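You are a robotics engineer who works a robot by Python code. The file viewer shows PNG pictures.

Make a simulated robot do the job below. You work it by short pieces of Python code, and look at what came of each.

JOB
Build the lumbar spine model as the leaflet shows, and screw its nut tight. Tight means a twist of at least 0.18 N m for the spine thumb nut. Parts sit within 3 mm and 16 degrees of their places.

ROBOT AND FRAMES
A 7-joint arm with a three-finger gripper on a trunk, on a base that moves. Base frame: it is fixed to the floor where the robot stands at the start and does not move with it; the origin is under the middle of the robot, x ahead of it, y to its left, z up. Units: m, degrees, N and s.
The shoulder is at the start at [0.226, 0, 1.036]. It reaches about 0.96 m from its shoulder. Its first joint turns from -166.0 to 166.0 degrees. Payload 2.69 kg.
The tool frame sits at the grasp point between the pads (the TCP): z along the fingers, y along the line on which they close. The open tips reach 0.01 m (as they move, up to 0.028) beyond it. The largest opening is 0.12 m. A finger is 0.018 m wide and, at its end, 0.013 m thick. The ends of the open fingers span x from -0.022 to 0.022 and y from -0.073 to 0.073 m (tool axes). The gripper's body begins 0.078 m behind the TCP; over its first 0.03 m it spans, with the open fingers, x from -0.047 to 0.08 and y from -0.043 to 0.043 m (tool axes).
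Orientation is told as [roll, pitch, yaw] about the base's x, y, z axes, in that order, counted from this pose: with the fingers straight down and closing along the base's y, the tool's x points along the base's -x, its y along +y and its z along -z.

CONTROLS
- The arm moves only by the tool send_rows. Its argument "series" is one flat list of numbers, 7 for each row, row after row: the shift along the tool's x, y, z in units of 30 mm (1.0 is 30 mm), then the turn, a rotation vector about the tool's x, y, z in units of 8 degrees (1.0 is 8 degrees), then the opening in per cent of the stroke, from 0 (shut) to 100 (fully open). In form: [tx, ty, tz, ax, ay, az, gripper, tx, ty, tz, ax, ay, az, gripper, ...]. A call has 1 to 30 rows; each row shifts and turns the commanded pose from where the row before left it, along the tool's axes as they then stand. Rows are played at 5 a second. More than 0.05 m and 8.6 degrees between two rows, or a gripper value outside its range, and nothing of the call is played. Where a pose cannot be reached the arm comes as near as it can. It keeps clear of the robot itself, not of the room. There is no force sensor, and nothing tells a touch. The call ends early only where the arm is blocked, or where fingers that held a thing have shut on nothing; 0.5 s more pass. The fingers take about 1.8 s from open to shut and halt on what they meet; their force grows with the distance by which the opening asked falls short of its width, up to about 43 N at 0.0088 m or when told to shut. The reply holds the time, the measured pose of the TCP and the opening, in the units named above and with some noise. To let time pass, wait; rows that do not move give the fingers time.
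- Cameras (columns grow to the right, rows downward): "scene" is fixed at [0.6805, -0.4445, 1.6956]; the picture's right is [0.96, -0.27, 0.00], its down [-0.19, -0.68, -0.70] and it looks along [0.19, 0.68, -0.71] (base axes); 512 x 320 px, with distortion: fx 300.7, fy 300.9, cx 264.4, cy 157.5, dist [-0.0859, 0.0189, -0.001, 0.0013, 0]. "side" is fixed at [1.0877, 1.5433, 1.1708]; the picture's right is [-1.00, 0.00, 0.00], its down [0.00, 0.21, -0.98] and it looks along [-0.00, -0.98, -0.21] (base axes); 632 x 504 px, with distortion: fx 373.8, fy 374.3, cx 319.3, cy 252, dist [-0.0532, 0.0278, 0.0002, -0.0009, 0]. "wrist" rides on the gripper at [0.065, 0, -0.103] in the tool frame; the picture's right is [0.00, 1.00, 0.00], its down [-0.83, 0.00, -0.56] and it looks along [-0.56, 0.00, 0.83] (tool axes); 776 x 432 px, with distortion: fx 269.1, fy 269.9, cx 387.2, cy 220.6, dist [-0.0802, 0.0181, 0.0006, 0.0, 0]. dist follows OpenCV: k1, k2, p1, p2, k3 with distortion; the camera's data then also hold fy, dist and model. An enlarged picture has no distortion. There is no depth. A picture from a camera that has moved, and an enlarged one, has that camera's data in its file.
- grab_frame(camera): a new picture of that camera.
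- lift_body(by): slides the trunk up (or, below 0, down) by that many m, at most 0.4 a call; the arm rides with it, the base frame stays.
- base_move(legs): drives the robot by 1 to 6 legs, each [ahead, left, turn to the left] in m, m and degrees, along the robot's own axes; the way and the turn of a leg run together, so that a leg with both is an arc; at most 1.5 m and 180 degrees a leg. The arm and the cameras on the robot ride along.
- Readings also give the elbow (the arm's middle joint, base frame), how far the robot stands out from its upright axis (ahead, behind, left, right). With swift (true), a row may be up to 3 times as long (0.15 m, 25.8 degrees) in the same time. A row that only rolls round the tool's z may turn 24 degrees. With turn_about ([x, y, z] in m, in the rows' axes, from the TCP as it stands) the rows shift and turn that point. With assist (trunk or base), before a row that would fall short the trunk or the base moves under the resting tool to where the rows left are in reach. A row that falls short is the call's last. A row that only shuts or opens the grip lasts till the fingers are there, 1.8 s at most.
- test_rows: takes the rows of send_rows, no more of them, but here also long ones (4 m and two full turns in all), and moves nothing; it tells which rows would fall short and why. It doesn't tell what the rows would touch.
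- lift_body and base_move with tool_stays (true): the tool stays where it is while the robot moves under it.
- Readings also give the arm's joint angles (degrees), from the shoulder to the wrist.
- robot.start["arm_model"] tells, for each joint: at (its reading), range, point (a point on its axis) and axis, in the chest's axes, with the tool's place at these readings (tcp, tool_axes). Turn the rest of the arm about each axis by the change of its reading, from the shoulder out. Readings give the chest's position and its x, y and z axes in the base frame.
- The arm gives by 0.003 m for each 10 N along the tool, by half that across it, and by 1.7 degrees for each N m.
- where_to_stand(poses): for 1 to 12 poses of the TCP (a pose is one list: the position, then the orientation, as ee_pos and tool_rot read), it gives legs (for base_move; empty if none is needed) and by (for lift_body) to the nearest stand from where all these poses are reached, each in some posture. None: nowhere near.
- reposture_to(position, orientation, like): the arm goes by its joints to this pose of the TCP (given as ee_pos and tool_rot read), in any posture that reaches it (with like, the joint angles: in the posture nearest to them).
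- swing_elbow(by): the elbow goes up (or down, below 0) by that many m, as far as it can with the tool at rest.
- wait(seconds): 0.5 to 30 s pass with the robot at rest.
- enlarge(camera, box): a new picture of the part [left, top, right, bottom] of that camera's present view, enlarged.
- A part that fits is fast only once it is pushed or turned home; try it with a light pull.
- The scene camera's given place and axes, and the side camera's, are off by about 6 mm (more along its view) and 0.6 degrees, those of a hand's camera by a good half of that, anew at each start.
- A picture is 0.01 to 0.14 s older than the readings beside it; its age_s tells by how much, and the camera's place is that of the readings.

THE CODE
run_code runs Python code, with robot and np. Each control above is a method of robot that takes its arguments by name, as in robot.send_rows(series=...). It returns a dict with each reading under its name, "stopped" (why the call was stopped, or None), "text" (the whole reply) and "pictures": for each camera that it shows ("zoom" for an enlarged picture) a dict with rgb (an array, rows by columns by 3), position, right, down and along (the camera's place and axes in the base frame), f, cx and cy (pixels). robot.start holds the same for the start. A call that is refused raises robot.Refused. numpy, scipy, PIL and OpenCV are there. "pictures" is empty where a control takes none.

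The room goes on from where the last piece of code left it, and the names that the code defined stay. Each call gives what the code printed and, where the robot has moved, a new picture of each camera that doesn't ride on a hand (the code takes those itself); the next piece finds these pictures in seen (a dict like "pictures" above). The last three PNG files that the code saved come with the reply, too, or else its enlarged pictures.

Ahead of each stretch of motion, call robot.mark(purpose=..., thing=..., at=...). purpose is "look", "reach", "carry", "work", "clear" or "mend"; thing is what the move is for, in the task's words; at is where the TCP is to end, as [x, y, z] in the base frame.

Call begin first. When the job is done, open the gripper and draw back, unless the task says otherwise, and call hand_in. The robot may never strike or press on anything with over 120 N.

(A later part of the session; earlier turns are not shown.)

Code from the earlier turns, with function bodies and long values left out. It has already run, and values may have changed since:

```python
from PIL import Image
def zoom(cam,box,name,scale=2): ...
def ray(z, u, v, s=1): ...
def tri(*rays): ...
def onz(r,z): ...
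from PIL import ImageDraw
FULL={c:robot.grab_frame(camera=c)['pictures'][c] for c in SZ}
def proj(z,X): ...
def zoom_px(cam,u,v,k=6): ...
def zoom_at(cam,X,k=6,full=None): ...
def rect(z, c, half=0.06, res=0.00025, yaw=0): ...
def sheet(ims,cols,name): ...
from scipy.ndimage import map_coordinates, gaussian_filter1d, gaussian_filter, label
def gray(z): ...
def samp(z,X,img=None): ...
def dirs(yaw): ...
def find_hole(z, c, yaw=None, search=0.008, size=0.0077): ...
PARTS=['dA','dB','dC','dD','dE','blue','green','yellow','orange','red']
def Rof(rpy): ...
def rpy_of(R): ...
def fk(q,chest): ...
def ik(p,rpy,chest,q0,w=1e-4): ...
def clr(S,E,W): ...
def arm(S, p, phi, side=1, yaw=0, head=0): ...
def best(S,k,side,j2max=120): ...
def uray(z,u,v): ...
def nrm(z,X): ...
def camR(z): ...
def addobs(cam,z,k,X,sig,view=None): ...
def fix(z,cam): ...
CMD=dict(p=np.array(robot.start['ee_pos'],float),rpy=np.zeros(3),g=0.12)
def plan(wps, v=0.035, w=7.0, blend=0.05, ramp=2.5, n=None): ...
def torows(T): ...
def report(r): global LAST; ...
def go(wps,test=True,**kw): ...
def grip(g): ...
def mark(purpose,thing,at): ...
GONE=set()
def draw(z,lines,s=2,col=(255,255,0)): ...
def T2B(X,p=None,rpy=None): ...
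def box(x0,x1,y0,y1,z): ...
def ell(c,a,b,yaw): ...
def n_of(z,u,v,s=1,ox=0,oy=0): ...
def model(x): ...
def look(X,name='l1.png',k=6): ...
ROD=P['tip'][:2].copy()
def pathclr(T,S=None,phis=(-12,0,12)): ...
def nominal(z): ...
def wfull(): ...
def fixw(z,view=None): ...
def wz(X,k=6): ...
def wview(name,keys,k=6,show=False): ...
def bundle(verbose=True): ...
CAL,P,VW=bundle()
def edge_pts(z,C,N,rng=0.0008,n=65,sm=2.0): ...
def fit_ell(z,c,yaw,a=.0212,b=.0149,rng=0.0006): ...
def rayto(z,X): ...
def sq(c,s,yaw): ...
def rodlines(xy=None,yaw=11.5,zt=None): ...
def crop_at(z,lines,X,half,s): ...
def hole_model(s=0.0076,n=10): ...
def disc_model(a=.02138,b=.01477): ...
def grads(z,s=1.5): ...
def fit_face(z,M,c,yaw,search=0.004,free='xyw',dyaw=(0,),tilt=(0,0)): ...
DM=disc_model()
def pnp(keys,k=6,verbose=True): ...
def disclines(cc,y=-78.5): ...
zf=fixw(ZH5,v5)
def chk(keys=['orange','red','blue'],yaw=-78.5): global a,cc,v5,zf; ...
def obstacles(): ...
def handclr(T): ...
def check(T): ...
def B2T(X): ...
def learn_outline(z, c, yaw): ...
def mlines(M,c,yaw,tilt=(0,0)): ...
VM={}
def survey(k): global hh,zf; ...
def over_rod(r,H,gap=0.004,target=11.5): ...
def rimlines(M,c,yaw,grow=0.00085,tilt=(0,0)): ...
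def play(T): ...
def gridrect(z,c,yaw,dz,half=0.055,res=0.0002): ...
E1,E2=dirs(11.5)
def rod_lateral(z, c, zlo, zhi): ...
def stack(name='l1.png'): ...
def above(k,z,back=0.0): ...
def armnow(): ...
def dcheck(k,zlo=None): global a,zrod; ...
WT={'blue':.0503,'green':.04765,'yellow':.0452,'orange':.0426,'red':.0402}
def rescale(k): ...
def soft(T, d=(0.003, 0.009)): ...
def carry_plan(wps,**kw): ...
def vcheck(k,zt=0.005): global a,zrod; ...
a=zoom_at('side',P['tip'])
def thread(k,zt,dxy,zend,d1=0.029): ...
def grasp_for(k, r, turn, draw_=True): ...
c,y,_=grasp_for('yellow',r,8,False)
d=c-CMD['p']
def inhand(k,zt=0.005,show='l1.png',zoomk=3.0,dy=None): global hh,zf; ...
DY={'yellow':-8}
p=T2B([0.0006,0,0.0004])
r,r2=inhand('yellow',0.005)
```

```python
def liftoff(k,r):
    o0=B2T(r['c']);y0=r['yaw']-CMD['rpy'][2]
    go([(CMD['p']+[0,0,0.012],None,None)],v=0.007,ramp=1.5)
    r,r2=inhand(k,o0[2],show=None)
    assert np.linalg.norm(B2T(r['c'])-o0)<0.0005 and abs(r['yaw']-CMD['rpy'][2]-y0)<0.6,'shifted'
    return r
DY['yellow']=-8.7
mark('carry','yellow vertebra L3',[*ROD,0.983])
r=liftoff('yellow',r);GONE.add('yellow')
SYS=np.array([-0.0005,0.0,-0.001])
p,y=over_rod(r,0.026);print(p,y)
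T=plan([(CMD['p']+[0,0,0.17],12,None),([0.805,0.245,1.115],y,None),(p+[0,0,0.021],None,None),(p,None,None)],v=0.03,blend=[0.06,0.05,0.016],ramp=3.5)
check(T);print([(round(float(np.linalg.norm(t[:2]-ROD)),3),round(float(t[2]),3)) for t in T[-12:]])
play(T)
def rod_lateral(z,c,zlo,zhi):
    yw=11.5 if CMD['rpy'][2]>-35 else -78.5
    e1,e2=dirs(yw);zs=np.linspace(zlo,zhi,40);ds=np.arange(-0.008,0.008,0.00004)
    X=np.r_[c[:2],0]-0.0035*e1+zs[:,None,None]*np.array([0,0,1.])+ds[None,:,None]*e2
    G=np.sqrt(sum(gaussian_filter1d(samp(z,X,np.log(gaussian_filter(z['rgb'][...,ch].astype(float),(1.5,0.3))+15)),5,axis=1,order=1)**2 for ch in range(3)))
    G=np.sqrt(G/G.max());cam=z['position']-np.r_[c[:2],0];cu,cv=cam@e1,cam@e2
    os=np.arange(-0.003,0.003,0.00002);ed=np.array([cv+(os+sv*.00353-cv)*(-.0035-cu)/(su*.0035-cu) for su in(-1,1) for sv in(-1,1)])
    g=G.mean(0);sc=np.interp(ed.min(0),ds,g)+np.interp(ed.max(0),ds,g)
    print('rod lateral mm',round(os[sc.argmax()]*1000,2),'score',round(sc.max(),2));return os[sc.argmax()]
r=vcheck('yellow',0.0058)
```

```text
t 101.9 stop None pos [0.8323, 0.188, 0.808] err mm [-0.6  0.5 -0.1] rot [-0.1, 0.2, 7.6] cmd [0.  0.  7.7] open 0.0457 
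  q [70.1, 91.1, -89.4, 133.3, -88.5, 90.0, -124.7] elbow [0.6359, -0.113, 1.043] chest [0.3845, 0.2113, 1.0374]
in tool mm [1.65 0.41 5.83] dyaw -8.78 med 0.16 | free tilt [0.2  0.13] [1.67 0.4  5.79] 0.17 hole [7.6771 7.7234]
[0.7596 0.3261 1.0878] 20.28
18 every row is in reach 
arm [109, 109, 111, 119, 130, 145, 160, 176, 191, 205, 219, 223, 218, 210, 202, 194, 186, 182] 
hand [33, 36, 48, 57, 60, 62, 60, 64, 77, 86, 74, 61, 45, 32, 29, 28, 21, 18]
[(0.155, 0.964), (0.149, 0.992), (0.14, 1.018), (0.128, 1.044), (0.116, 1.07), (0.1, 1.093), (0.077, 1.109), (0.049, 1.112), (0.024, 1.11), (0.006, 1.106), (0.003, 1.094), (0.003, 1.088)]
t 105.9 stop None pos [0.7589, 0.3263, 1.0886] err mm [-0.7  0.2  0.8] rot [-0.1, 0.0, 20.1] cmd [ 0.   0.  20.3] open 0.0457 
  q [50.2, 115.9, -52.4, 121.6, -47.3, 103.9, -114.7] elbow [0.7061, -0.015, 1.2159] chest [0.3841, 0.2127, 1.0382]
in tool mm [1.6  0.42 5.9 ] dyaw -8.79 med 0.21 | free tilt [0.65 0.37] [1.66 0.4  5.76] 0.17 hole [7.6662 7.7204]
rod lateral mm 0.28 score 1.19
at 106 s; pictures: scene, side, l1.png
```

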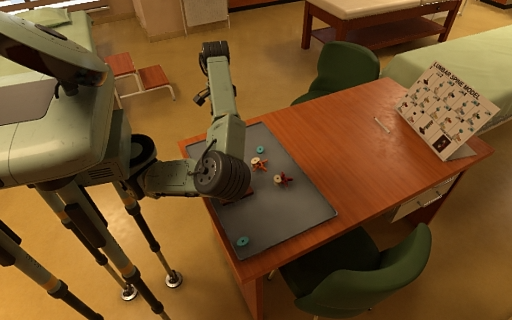

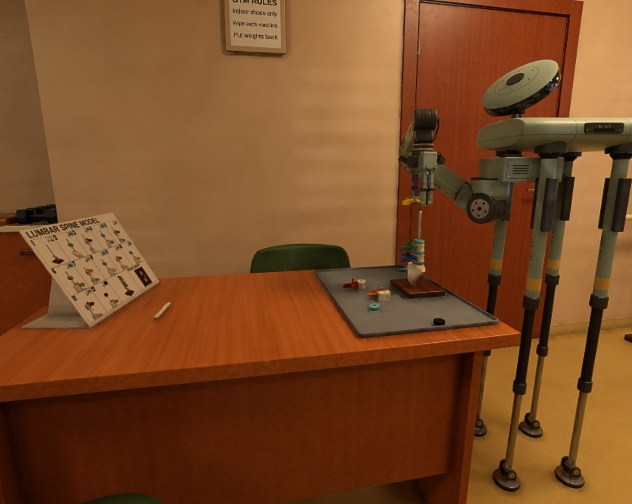

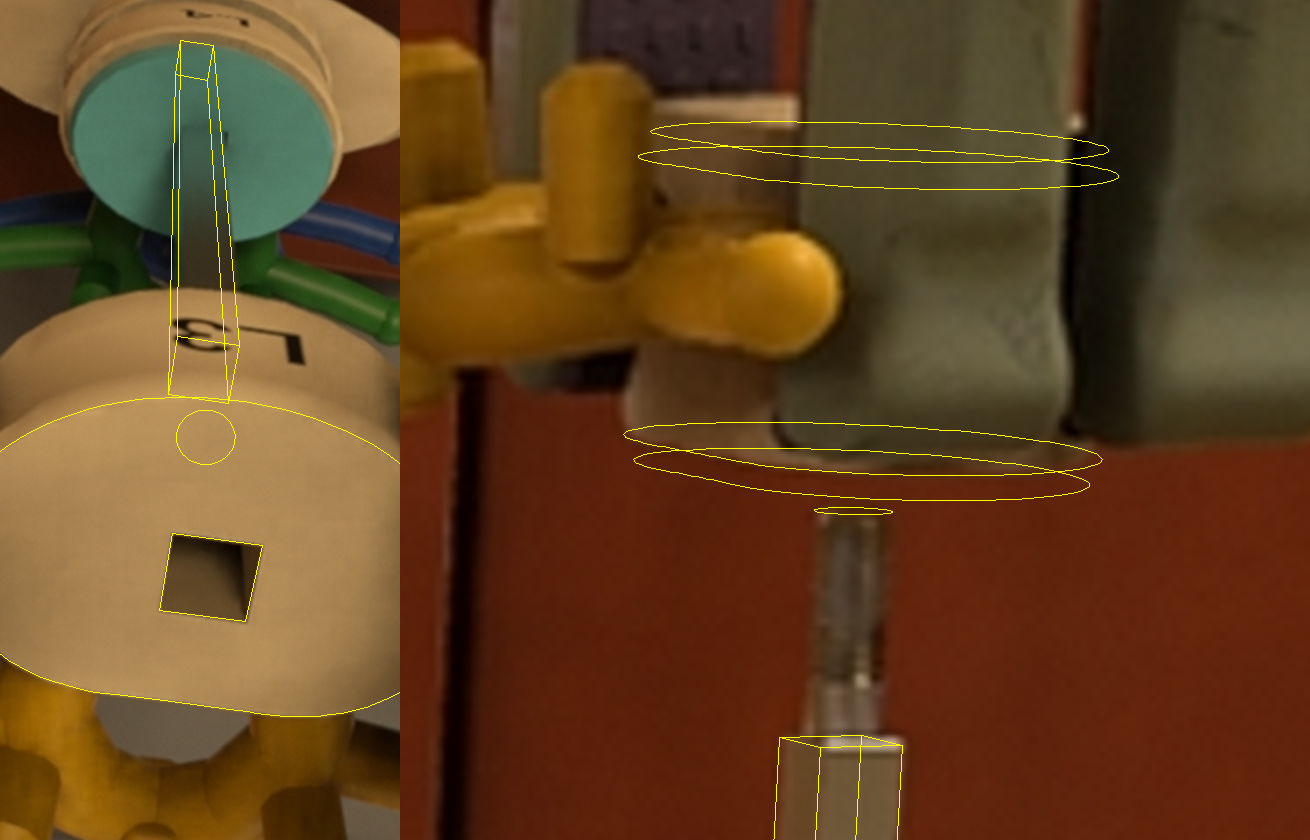

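```python
if thread('yellow',0.0059,0.00012*E2,0.980):
    mark('clear','yellow vertebra L3',CMD['p'])
    grip(0.056);NV=3;stack('l2.png')
    T=plan([(CMD['p']+[0,0,0.04],None,None),(CMD['p']-0.055*dirs(20)[0]+[0,0,0.06],None,None),([0.72,0.2,1.02],18,0.05),(above('dE',0.94),17.6,0.045),(above('dE',0.84),None,None)],blend=[0.02,0.03,0.05,0.05],ramp=3)
    check(T)
    T=plan([(CMD['p']+[0,0,0.125],None,None),([0.755,0.21,1.08],18,0.05),(above('dE',0.94),17.6,0.045),(above('dE',0.84),None,None)],blend=[0.035,0.06,0.05],ramp=3)
    check(T)
```

```text
t 107.5 stop None pos [0.7593, 0.3272, 1.0579] err mm [-0.3  1.  -0.9] rot [-0.5, 0.1, 20.1] cmd [ 0.   0.  20.3] open 0.0457 
  q [50.0, 114.1, -55.1, 125.4, -49.8, 101.4, -113.4] elbow [0.7124, -0.0179, 1.202] chest [0.3841, 0.2124, 1.0383]
in tool mm [1.64 0.41 5.86] dyaw -8.79 med 0.2 | free tilt [0.94 0.33] [1.67 0.37 5.76] 0.17 hole [7.7202 7.7144]
rod lateral mm -0.18 score 1.07
free True
t 109.4 stop None pos [0.7593, 0.3271, 0.9813] err mm [-0.3  0.9  1.3] rot [-0.3, 0.0, 20.0] cmd [ 0.   0.  20.3] open 0.0457 
  q [50.8, 109.7, -64.0, 133.8, -58.1, 93.9, -111.7] elbow [0.7208, -0.03, 1.1727] chest [0.3841, 0.2125, 1.038]
t 110.2 stop None pos [0.7596, 0.3287, 0.9802] err mm [0.  2.5 0.2] rot [-0.3, 0.0, 20.0] cmd [ 0.   0.  20.3] open 0.0561 
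  q [50.7, 109.7, -64.1, 133.7, -58.1, 93.9, -111.7] elbow [0.7234, -0.0252, 1.1764] chest [0.3841, 0.2128, 1.038]
16 every row is in reach 
arm [104, 120, 138, 156, 169, 177, 183, 189, 195, 205, 216, 220, 214, 209, 207, 206] 
hand [2, 12, 27, 33, 40, 50, 61, 82, 104, 126, 141, 149, 144, 133, 128, 126]
18 every row is in reach 
arm [104, 121, 144, 170, 198, 212, 221, 224, 221, 216, 215, 217, 222, 221, 215, 209, 207, 206] 
hand [2, 12, 27, 27, 20, 13, 32, 63, 86, 91, 106, 129, 147, 150, 145, 133, 128, 126]
at 110 s; pictures: scene, side, l1.png, l2.png
```

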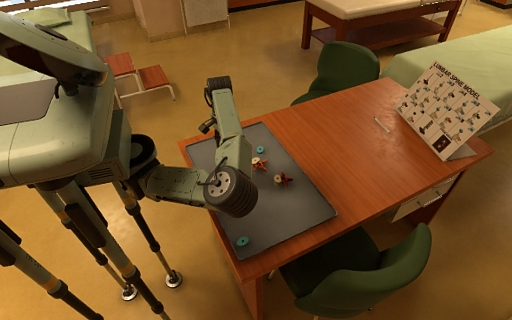

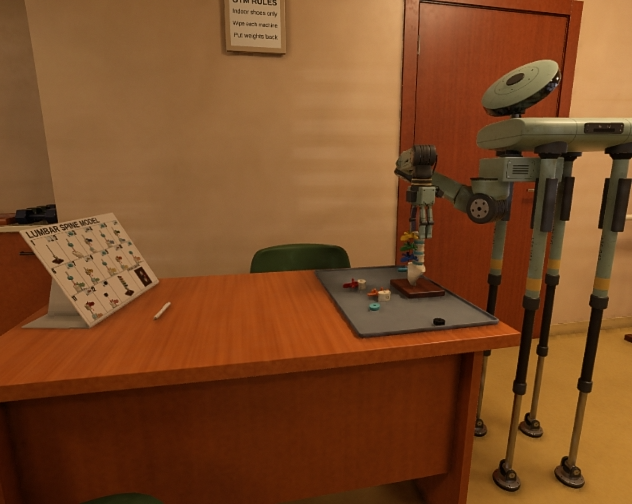

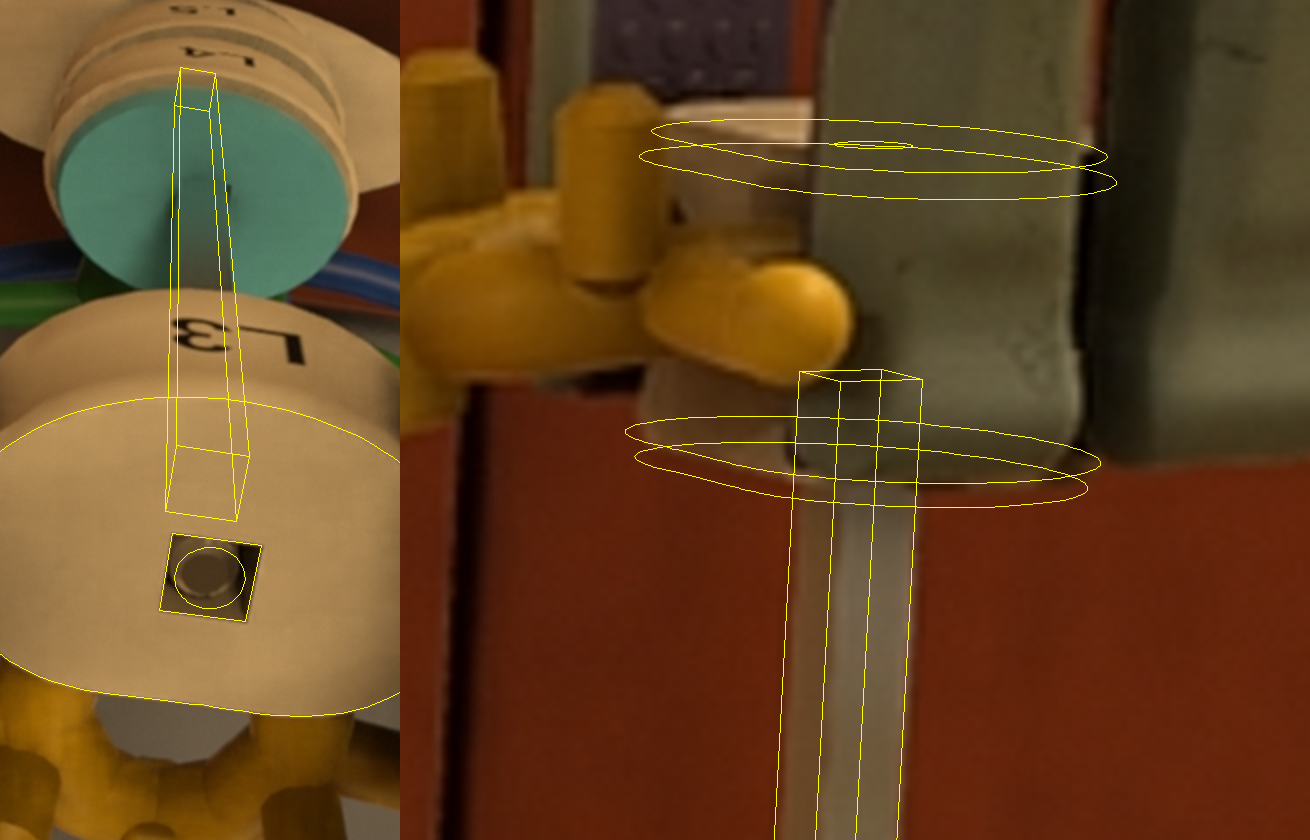

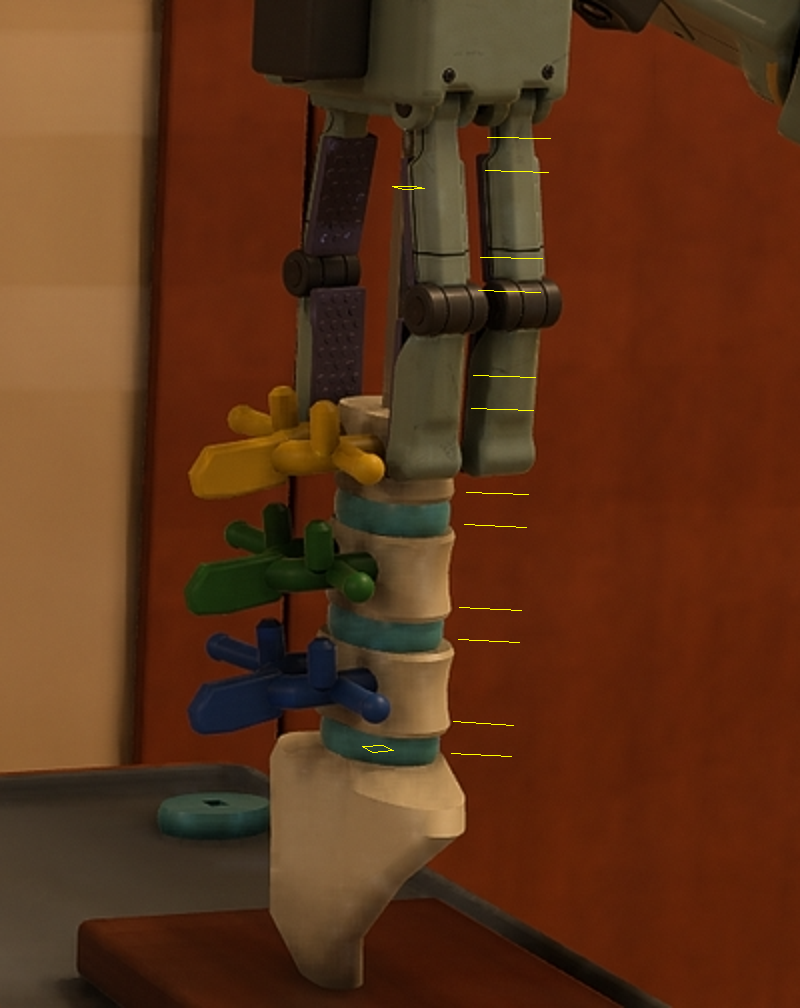

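```python
T=plan([(CMD['p']+[0,0,0.05],None,None),(CMD['p']+0.055*dirs(15)[0]+[0,0,0.065],None,None),([0.795,0.2,1.02],18,0.05),(above('dE',0.93),17.6,0.045),(above('dE',0.835),None,None)],blend=[0.02,0.025,0.05,0.05],ramp=3)
check(T);assert min(handclr(T)[2:])>12
mark('reach','fourth disc',above('dE',0.796))
play(T)
r,r2=inhand('dE',CMD['p'][2]-P['dE'][2],zoomk=4)
Image.fromarray(FULL['wrist']['rgb']).save('w.png')
```

```text
17 every row is in reach 
arm [104, 120, 139, 148, 159, 168, 176, 182, 187, 192, 200, 211, 217, 213, 208, 206, 206] 
hand [2, 12, 26, 30, 17, 21, 34, 37, 58, 86, 114, 137, 146, 142, 131, 127, 125]
t 114.1 stop None pos [0.7472, 0.0732, 0.8331] err mm [-1.9  1.8 -1.9] rot [-0.1, 0.4, 17.7] cmd [ 0.   0.  17.6] open 0.0465 
  q [98.0, 87.6, -82.8, 142.3, -85.6, 96.6, -153.7] elbow [0.4684, -0.149, 1.0239] chest [0.3841, 0.2127, 1.0381]
in tool mm [-0.68 -2.44 59.59] dyaw -0.49 med 0.14 | free tilt [-0.21 -0.2 ] [-0.73 -2.44 59.74] 0.13 hole None
at 114 s; pictures: scene, side, l1.png, w.png
```

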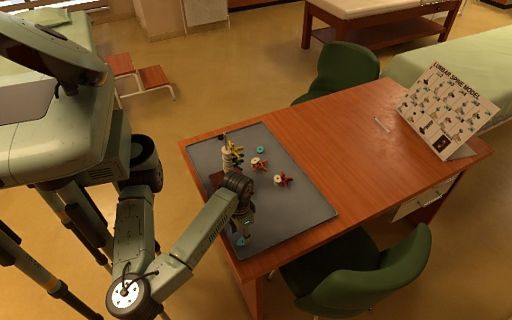

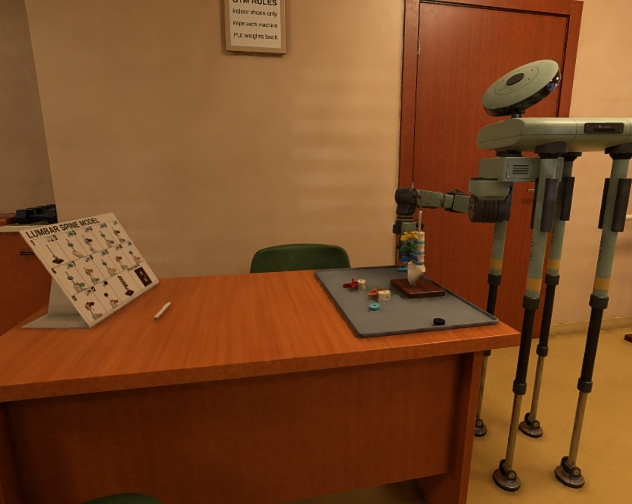

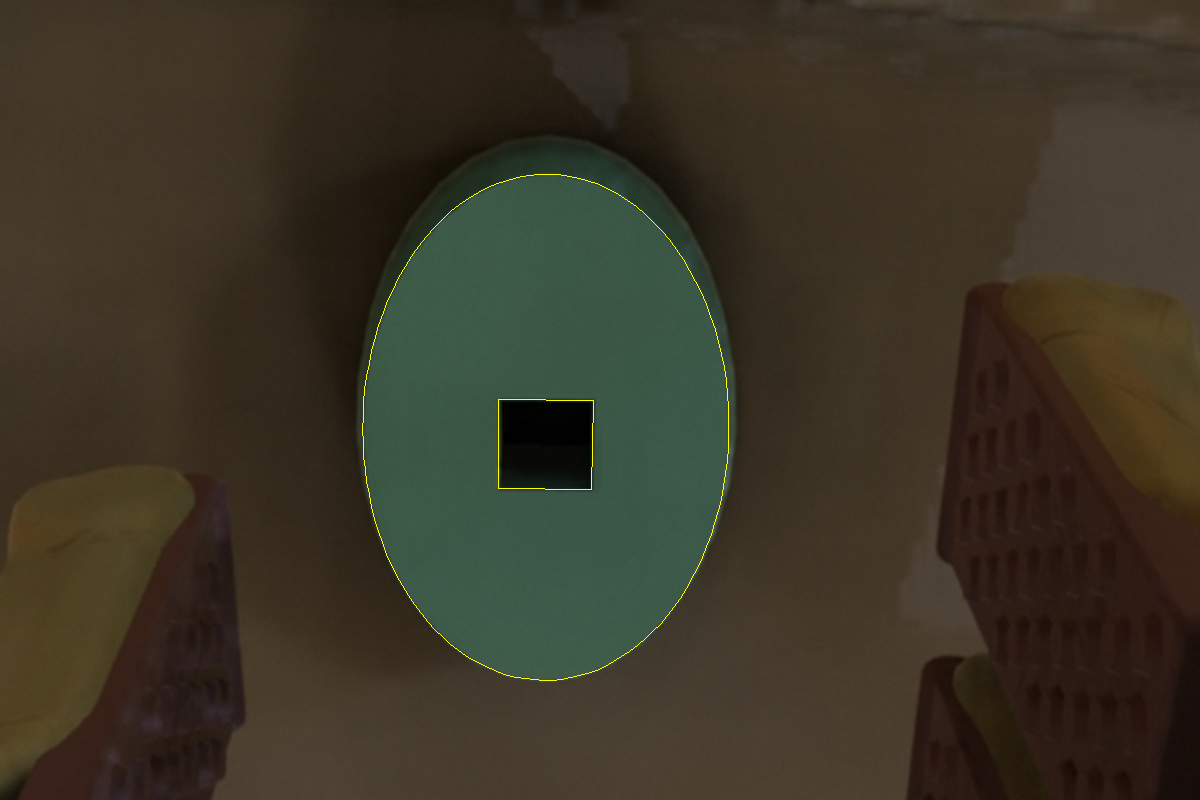

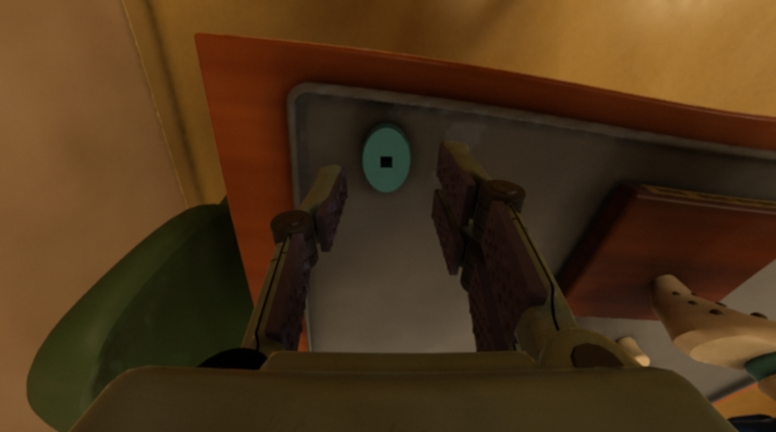

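```python
go([(T2B([-0.0004,-0.0013,0.0389]),17.3,None)],v=0.016)
grip(0.022)
r,r2=inhand('dE',0.0205,zoomk=4)
SYS=np.array([-0.0003,-0.0003,-0.001])
p,y=over_rod(r,0.010,0.004,-78.5);print(p,y)
T=plan([(CMD['p']+[0,0,0.08],None,None),([0.775,0.15,1.03],-35,None),([0.77,0.25,1.112],-70,None),(p+[0,0,0.021],y,None),(p,None,None)],v=0.032,w=8,blend=[0.04,0.07,0.04,0.016],ramp=3.5)
check(T)
```

```text
t 115.4 stop None pos [0.7495, 0.0704, 0.7956] err mm [-0.3  0.1 -0.5] rot [0.0, 0.4, 17.3] cmd [ 0.   0.  17.3] open 0.0465 
  q [98.6, 85.4, -89.6, 142.1, -92.4, 94.1, -154.2] elbow [0.4655, -0.1494, 1.0087] chest [0.3841, 0.2127, 1.0381]
t 116.4 stop None pos [0.7495, 0.0702, 0.7955] err mm [-0.3 -0.1 -0.6] rot [0.0, 0.3, 17.3] cmd [ 0.   0.  17.3] open 0.028 
  q [98.6, 85.4, -89.7, 142.1, -92.4, 94.1, -154.2] elbow [0.4655, -0.1494, 1.0087] chest [0.3841, 0.2127, 1.0381]
in tool mm [ 0.34  1.44 22.16] dyaw 0.03 med 0.24 | free tilt [ 0.58 -0.09] [ 0.3   1.43 22.24] 0.2 hole None
[0.7568 0.325  1.0881] -78.53
20 every row is in reach 
arm [207, 207, 207, 208, 206, 203, 203, 205, 209, 213, 218, 224, 229, 228, 223, 215, 204, 196, 187, 183] 
hand [136, 136, 139, 145, 146, 147, 142, 136, 121, 107, 96, 91, 92, 76, 60, 41, 30, 27, 16, 11]
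at 116 s; pictures: scene, side, l1.png
```

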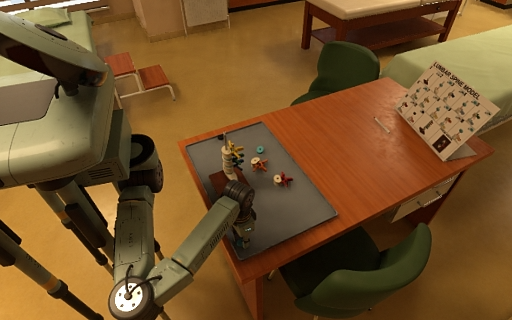

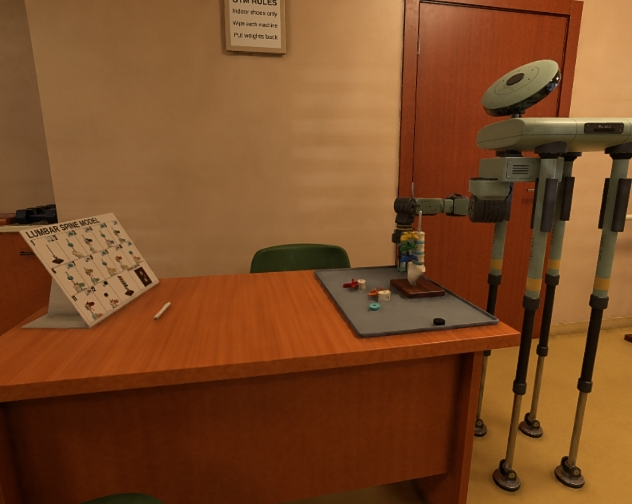

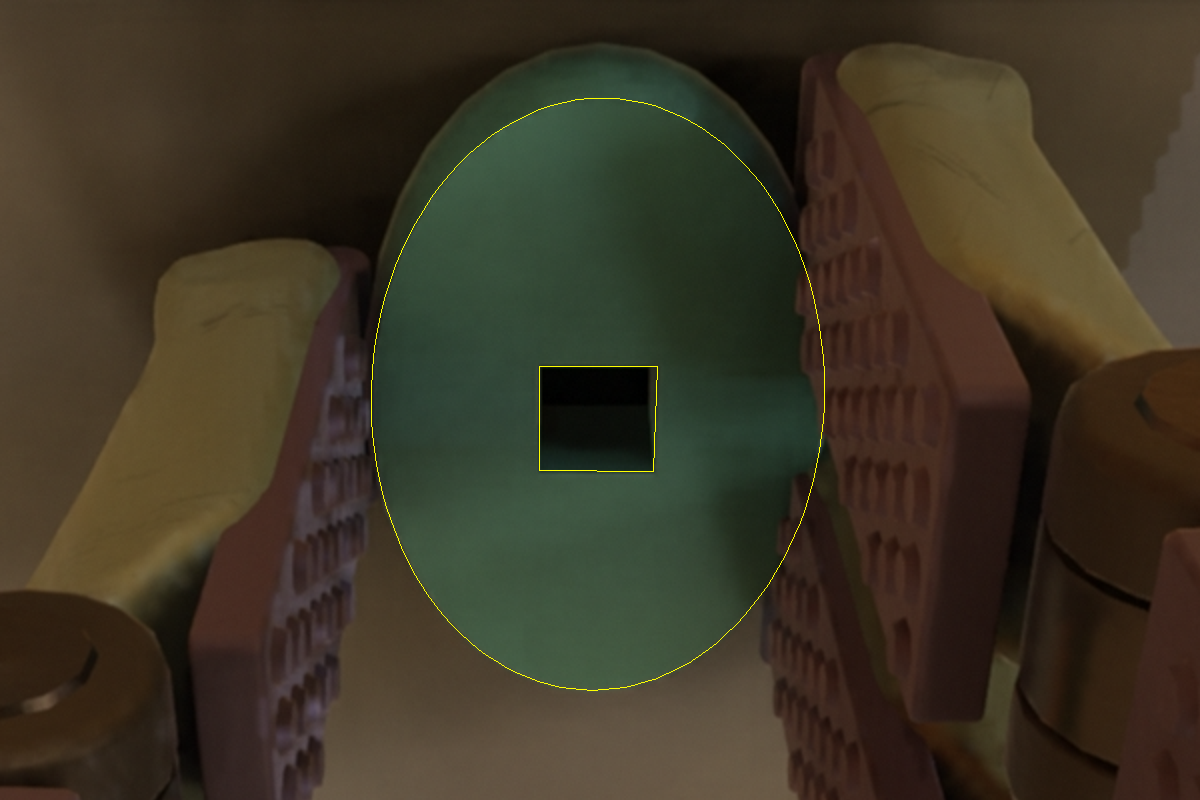

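```python
GONE.add('dE')
mark('carry','fourth disc',[*p[:2],1.01])
play(T)
def dcheck(k,zt=0.0212):
    global a,zrod
    r,r2=inhand(k,zt,show=None,zoomk=4)
    zrod=z=fixw(wz(T2B([0,0,0.05]),3.2))
    A=np.array(crop_at(z,mlines(DM,r['c'],r['yaw'])+rodlines(r['c'][:2]),T2B([0,0,0.05]),(100,215),2))
    a=zoom_at('side',P['tip']);ci=np.r_[P['tip'][:2],r['c'][2]]
    B=np.array(crop_at(fix(a,'side'),[ell(ci,.02138,.01477,-78.5),ell(ci-[0,0,.01],.02138,.01477,-78.5),ell(ci-[0,0,.005],.0228,.0158,-78.5)]+rodlines(),ci-[0,0,.018],(60,60),7))
    Image.fromarray(np.hstack([A[:840],B[:840]])).save('l1.png')
    lo=0.8605+0.036*NV+0.006
    if r['c'][2]-0.075>lo+0.005: rod_lateral(zrod,r['c'],lo,r['c'][2]-0.075)
    return r
r=dcheck('dE')
```

```text
t 120.9 stop None pos [0.757, 0.3289, 1.088] err mm [ 0.2  3.9 -0.1] rot [-0.1, 0.1, -78.3] cmd [  0.    0.  -78.5] open 0.028 
  q [51.8, 118.0, -52.9, 121.8, -46.0, 101.8, -17.7] elbow [0.6967, -0.0114, 1.2259] chest [0.3841, 0.2127, 1.0384]
in tool mm [ 0.27  1.41 22.27] dyaw -0.12 med 0.25 | free tilt [ 0.95 -0.56] [ 0.09  1.4  22.68] 0.18 hole None
rod lateral mm -1.36 score 1.52
at 121 s; pictures: scene, side, l1.png
```

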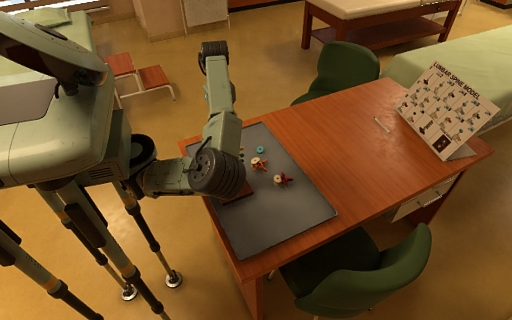

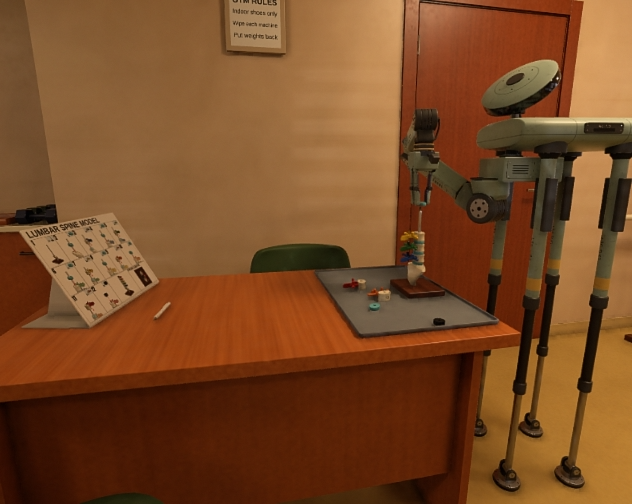

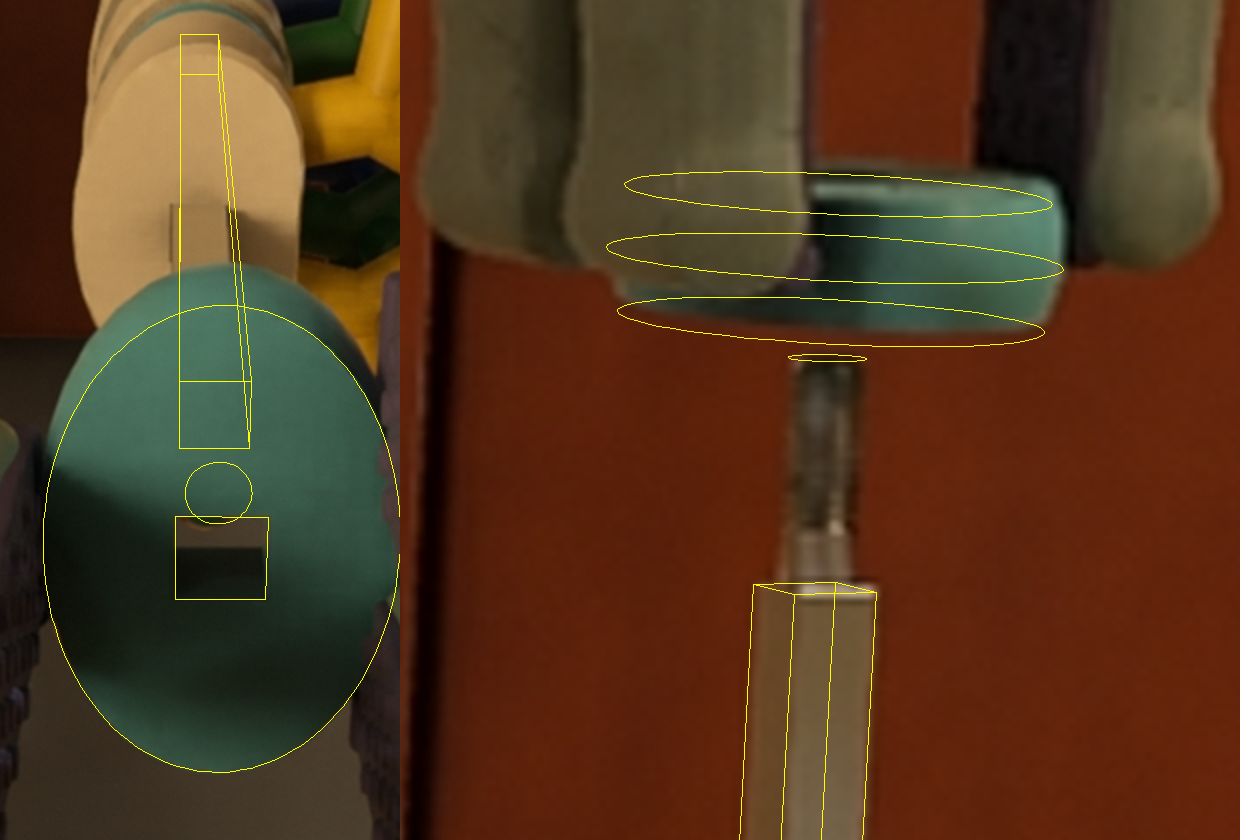

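```python
p=CMD['p']-0.0009*E1-0.0018*E2-[0,0,0.001]
go([(p,None,None)],n=2,ramp=0.4)
r=dcheck('dE')
```

```text
t 121.6 stop None pos [0.7561, 0.3258, 1.0869] err mm [-0.1  2.7 -0.2] rot [0.0, 0.0, -78.3] cmd [  0.    0.  -78.5] open 0.028 
  q [52.2, 117.7, -52.8, 122.2, -46.1, 101.8, -17.7] elbow [0.6956, -0.0192, 1.2234] chest [0.3841, 0.2127, 1.0384]
in tool mm [ 0.27  1.41 22.25] dyaw -0.13 med 0.27 | free tilt [ 1.17 -0.67] [ 0.05  1.39 22.78] 0.18 hole None
rod lateral mm 0.0 score 1.59
at 122 s; pictures: scene, side, l1.png
```

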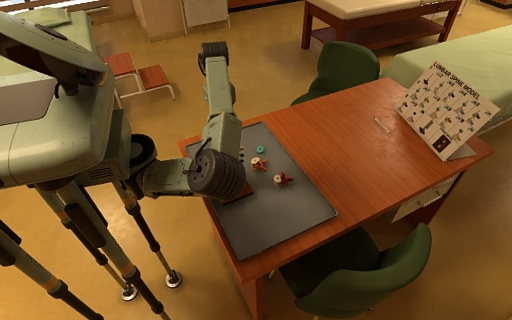

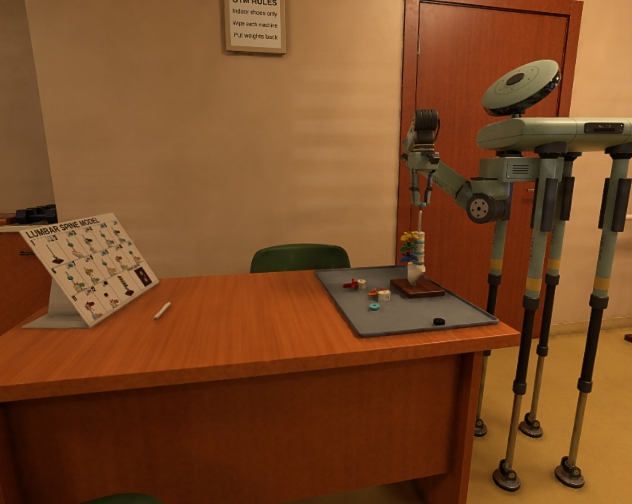

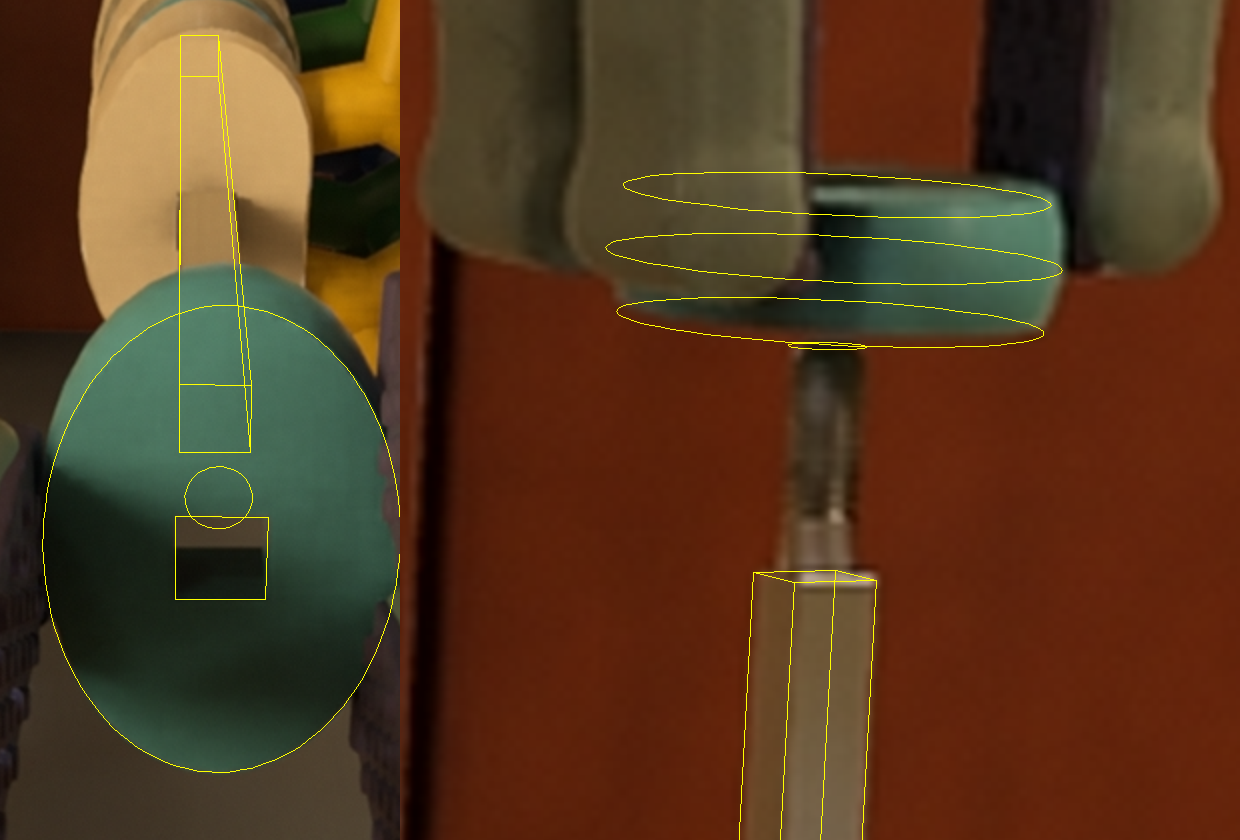

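```python
if thread('dE',0.02225,0*E1,1.009,0.028):
    mark('clear','fourth disc',CMD['p'])
    grip(0.042);stack('l2.png')
    SYS=np.array([-0.0005,-0.0014,-0.001])
    T=plan([(CMD['p']+0.06*E2+[0,0,0.025],-76,0.05),(above('orange',1.0),-52,0.056),(above('orange',0.92),-48,None),(above('orange',0.835,-0.0015),None,None)],blend=[0.035,0.05,0.02],ramp=3)
    check(T)
```

```text
t 123.3 stop None pos [0.7562, 0.325, 1.0581] err mm [-0.   1.9 -1. ] rot [0.1, 0.3, -78.7] cmd [  0.    0.  -78.5] open 0.028 
  q [52.7, 115.9, -55.2, 125.8, -48.4, 99.0, -16.7] elbow [0.6951, -0.0218, 1.213] chest [0.384, 0.213, 1.0384]
in tool mm [ 0.27  1.41 22.27] dyaw -0.11 med 0.29 | free tilt [ 0.94 -0.56] [ 0.09  1.4  22.69] 0.25 hole None
free True
t 124.9 stop None pos [0.7559, 0.3266, 1.011] err mm [-0.3  3.5  2. ] rot [0.0, 0.1, -78.8] cmd [  0.    0.  -78.5] open 0.028 
  q [50.8, 110.0, -59.4, 131.5, -54.7, 97.4, -12.9] elbow [0.7187, -0.0275, 1.1784] chest [0.3842, 0.2129, 1.0379]
t 125.7 stop None pos [0.7561, 0.3266, 1.009] err mm [-0.1  3.5  0. ] rot [0.0, 0.1, -78.8] cmd [  0.    0.  -78.5] open 0.0421 
  q [50.8, 110.0, -59.4, 131.6, -54.7, 97.4, -12.9] elbow [0.7187, -0.0275, 1.1784] chest [0.3841, 0.2127, 1.0379]
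13 every row is in reach 
arm [121, 119, 115, 111, 110, 112, 109, 96, 81, 70, 66, 65, 65] 
hand [8, 15, 27, 32, 24, 31, 43, 49, 49, 49, 48, 43, 38]
at 126 s; pictures: scene, side, l1.png, l2.png
```

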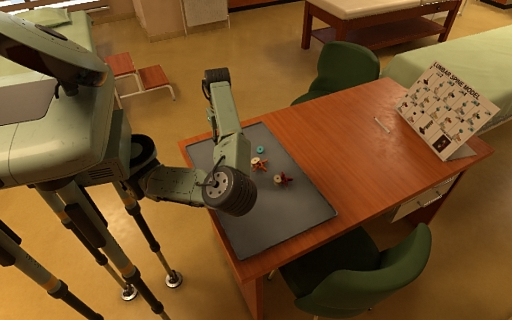

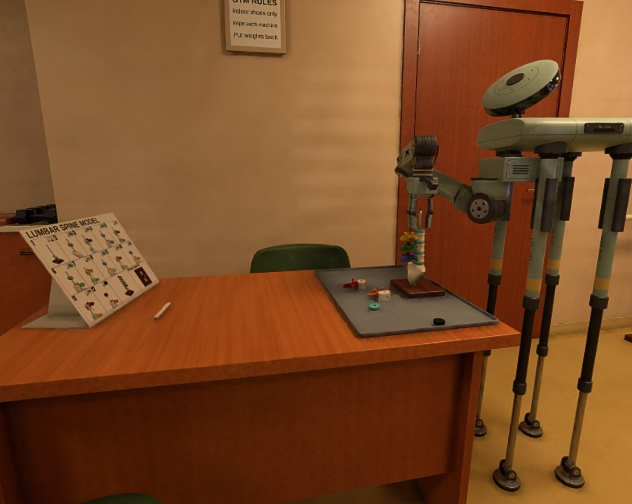

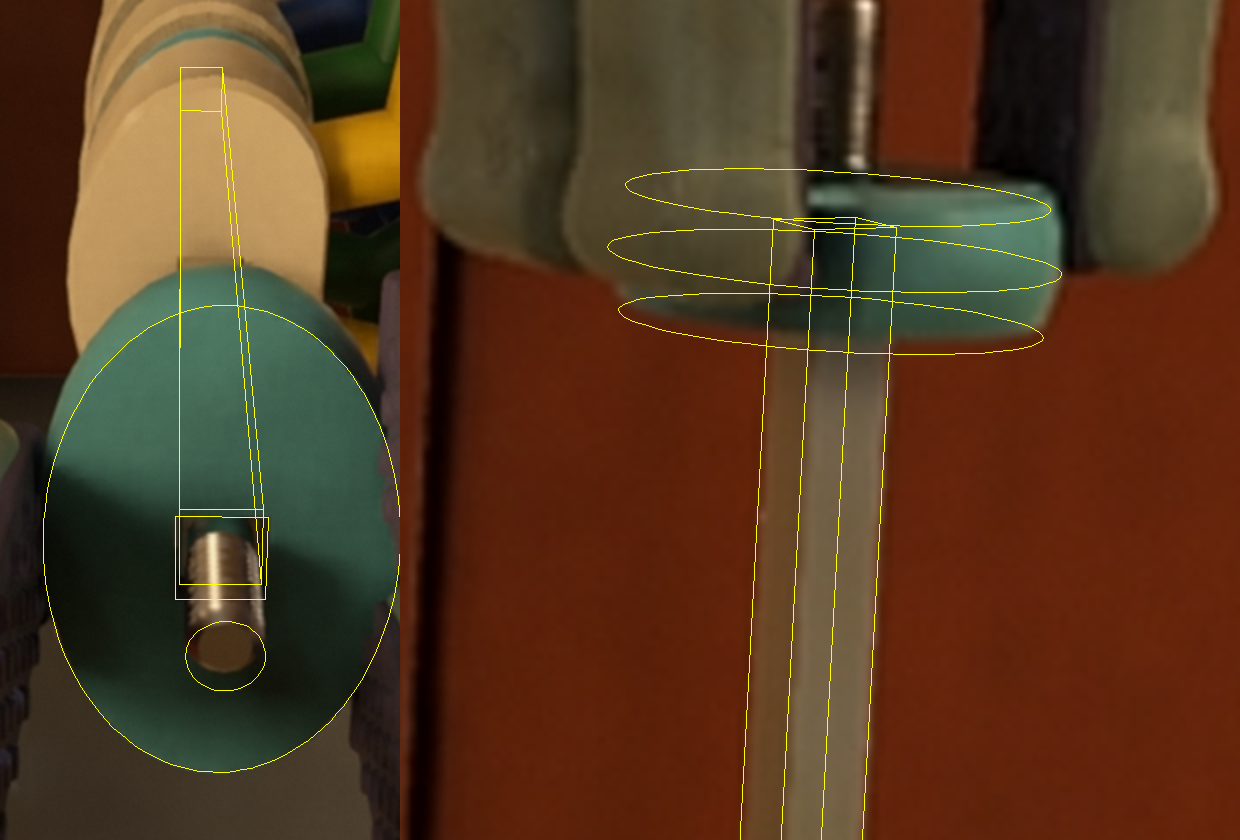

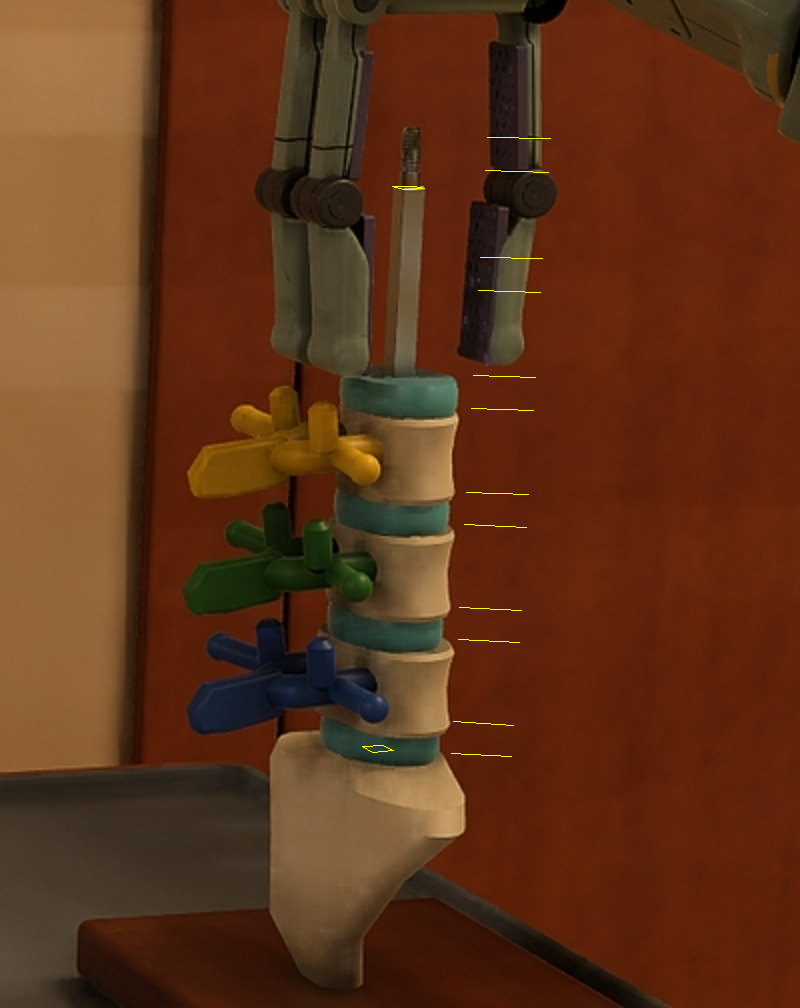

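```python
SYS=np.array([-0.0006,-0.002,-0.001])
T=plan([(CMD['p']+0.06*E2+[0,0,0.025],-76,0.05),(above('orange',1.0),-52,0.055),(above('orange',0.92),-48,None),(above('orange',0.835,-0.0015),None,None)],blend=[0.035,0.05,0.02],ramp=3)
mark('reach','orange vertebra L2',above('orange',0.796))
play(T);armnow()
DY['orange']=-10.5
r,r2=inhand('orange',CMD['p'][2]-P['orange'][2],show='l2.png')
sheet([grasp_for('orange',r,t)[2] for t in(7,10,13)],3,'l1.png')
```

```text
t 128.7 stop None pos [0.8845, 0.4134, 0.8348] err mm [ 0.3  0.  -0.2] rot [-0.3, 0.0, -48.3] cmd [  0.   0. -48.] open 0.0544 
  q [29.9, 94.8, -88.2, 114.0, -84.6, 90.0, -47.9] elbow [0.8134, 0.0608, 1.0678] chest [0.3842, 0.2127, 1.0379]
forearm axis: level distance to rod 0.117 at z 1.071 | elbow 0.269 1.069
in tool mm [ 2.92  0.91 45.46] dyaw -10.4 med 0.08 | free tilt [0.2  0.91] [ 3.08  0.87 45.01] 0.06 hole [7.5146 7.5731]
turn 7 hole at tool x 1.35 opening 0.0435
turn 10 hole at tool x 1.8 opening 0.0434
turn 13 hole at tool x 2.25 opening 0.0432
at 129 s; pictures: scene, side, l2.png, l1.png
```

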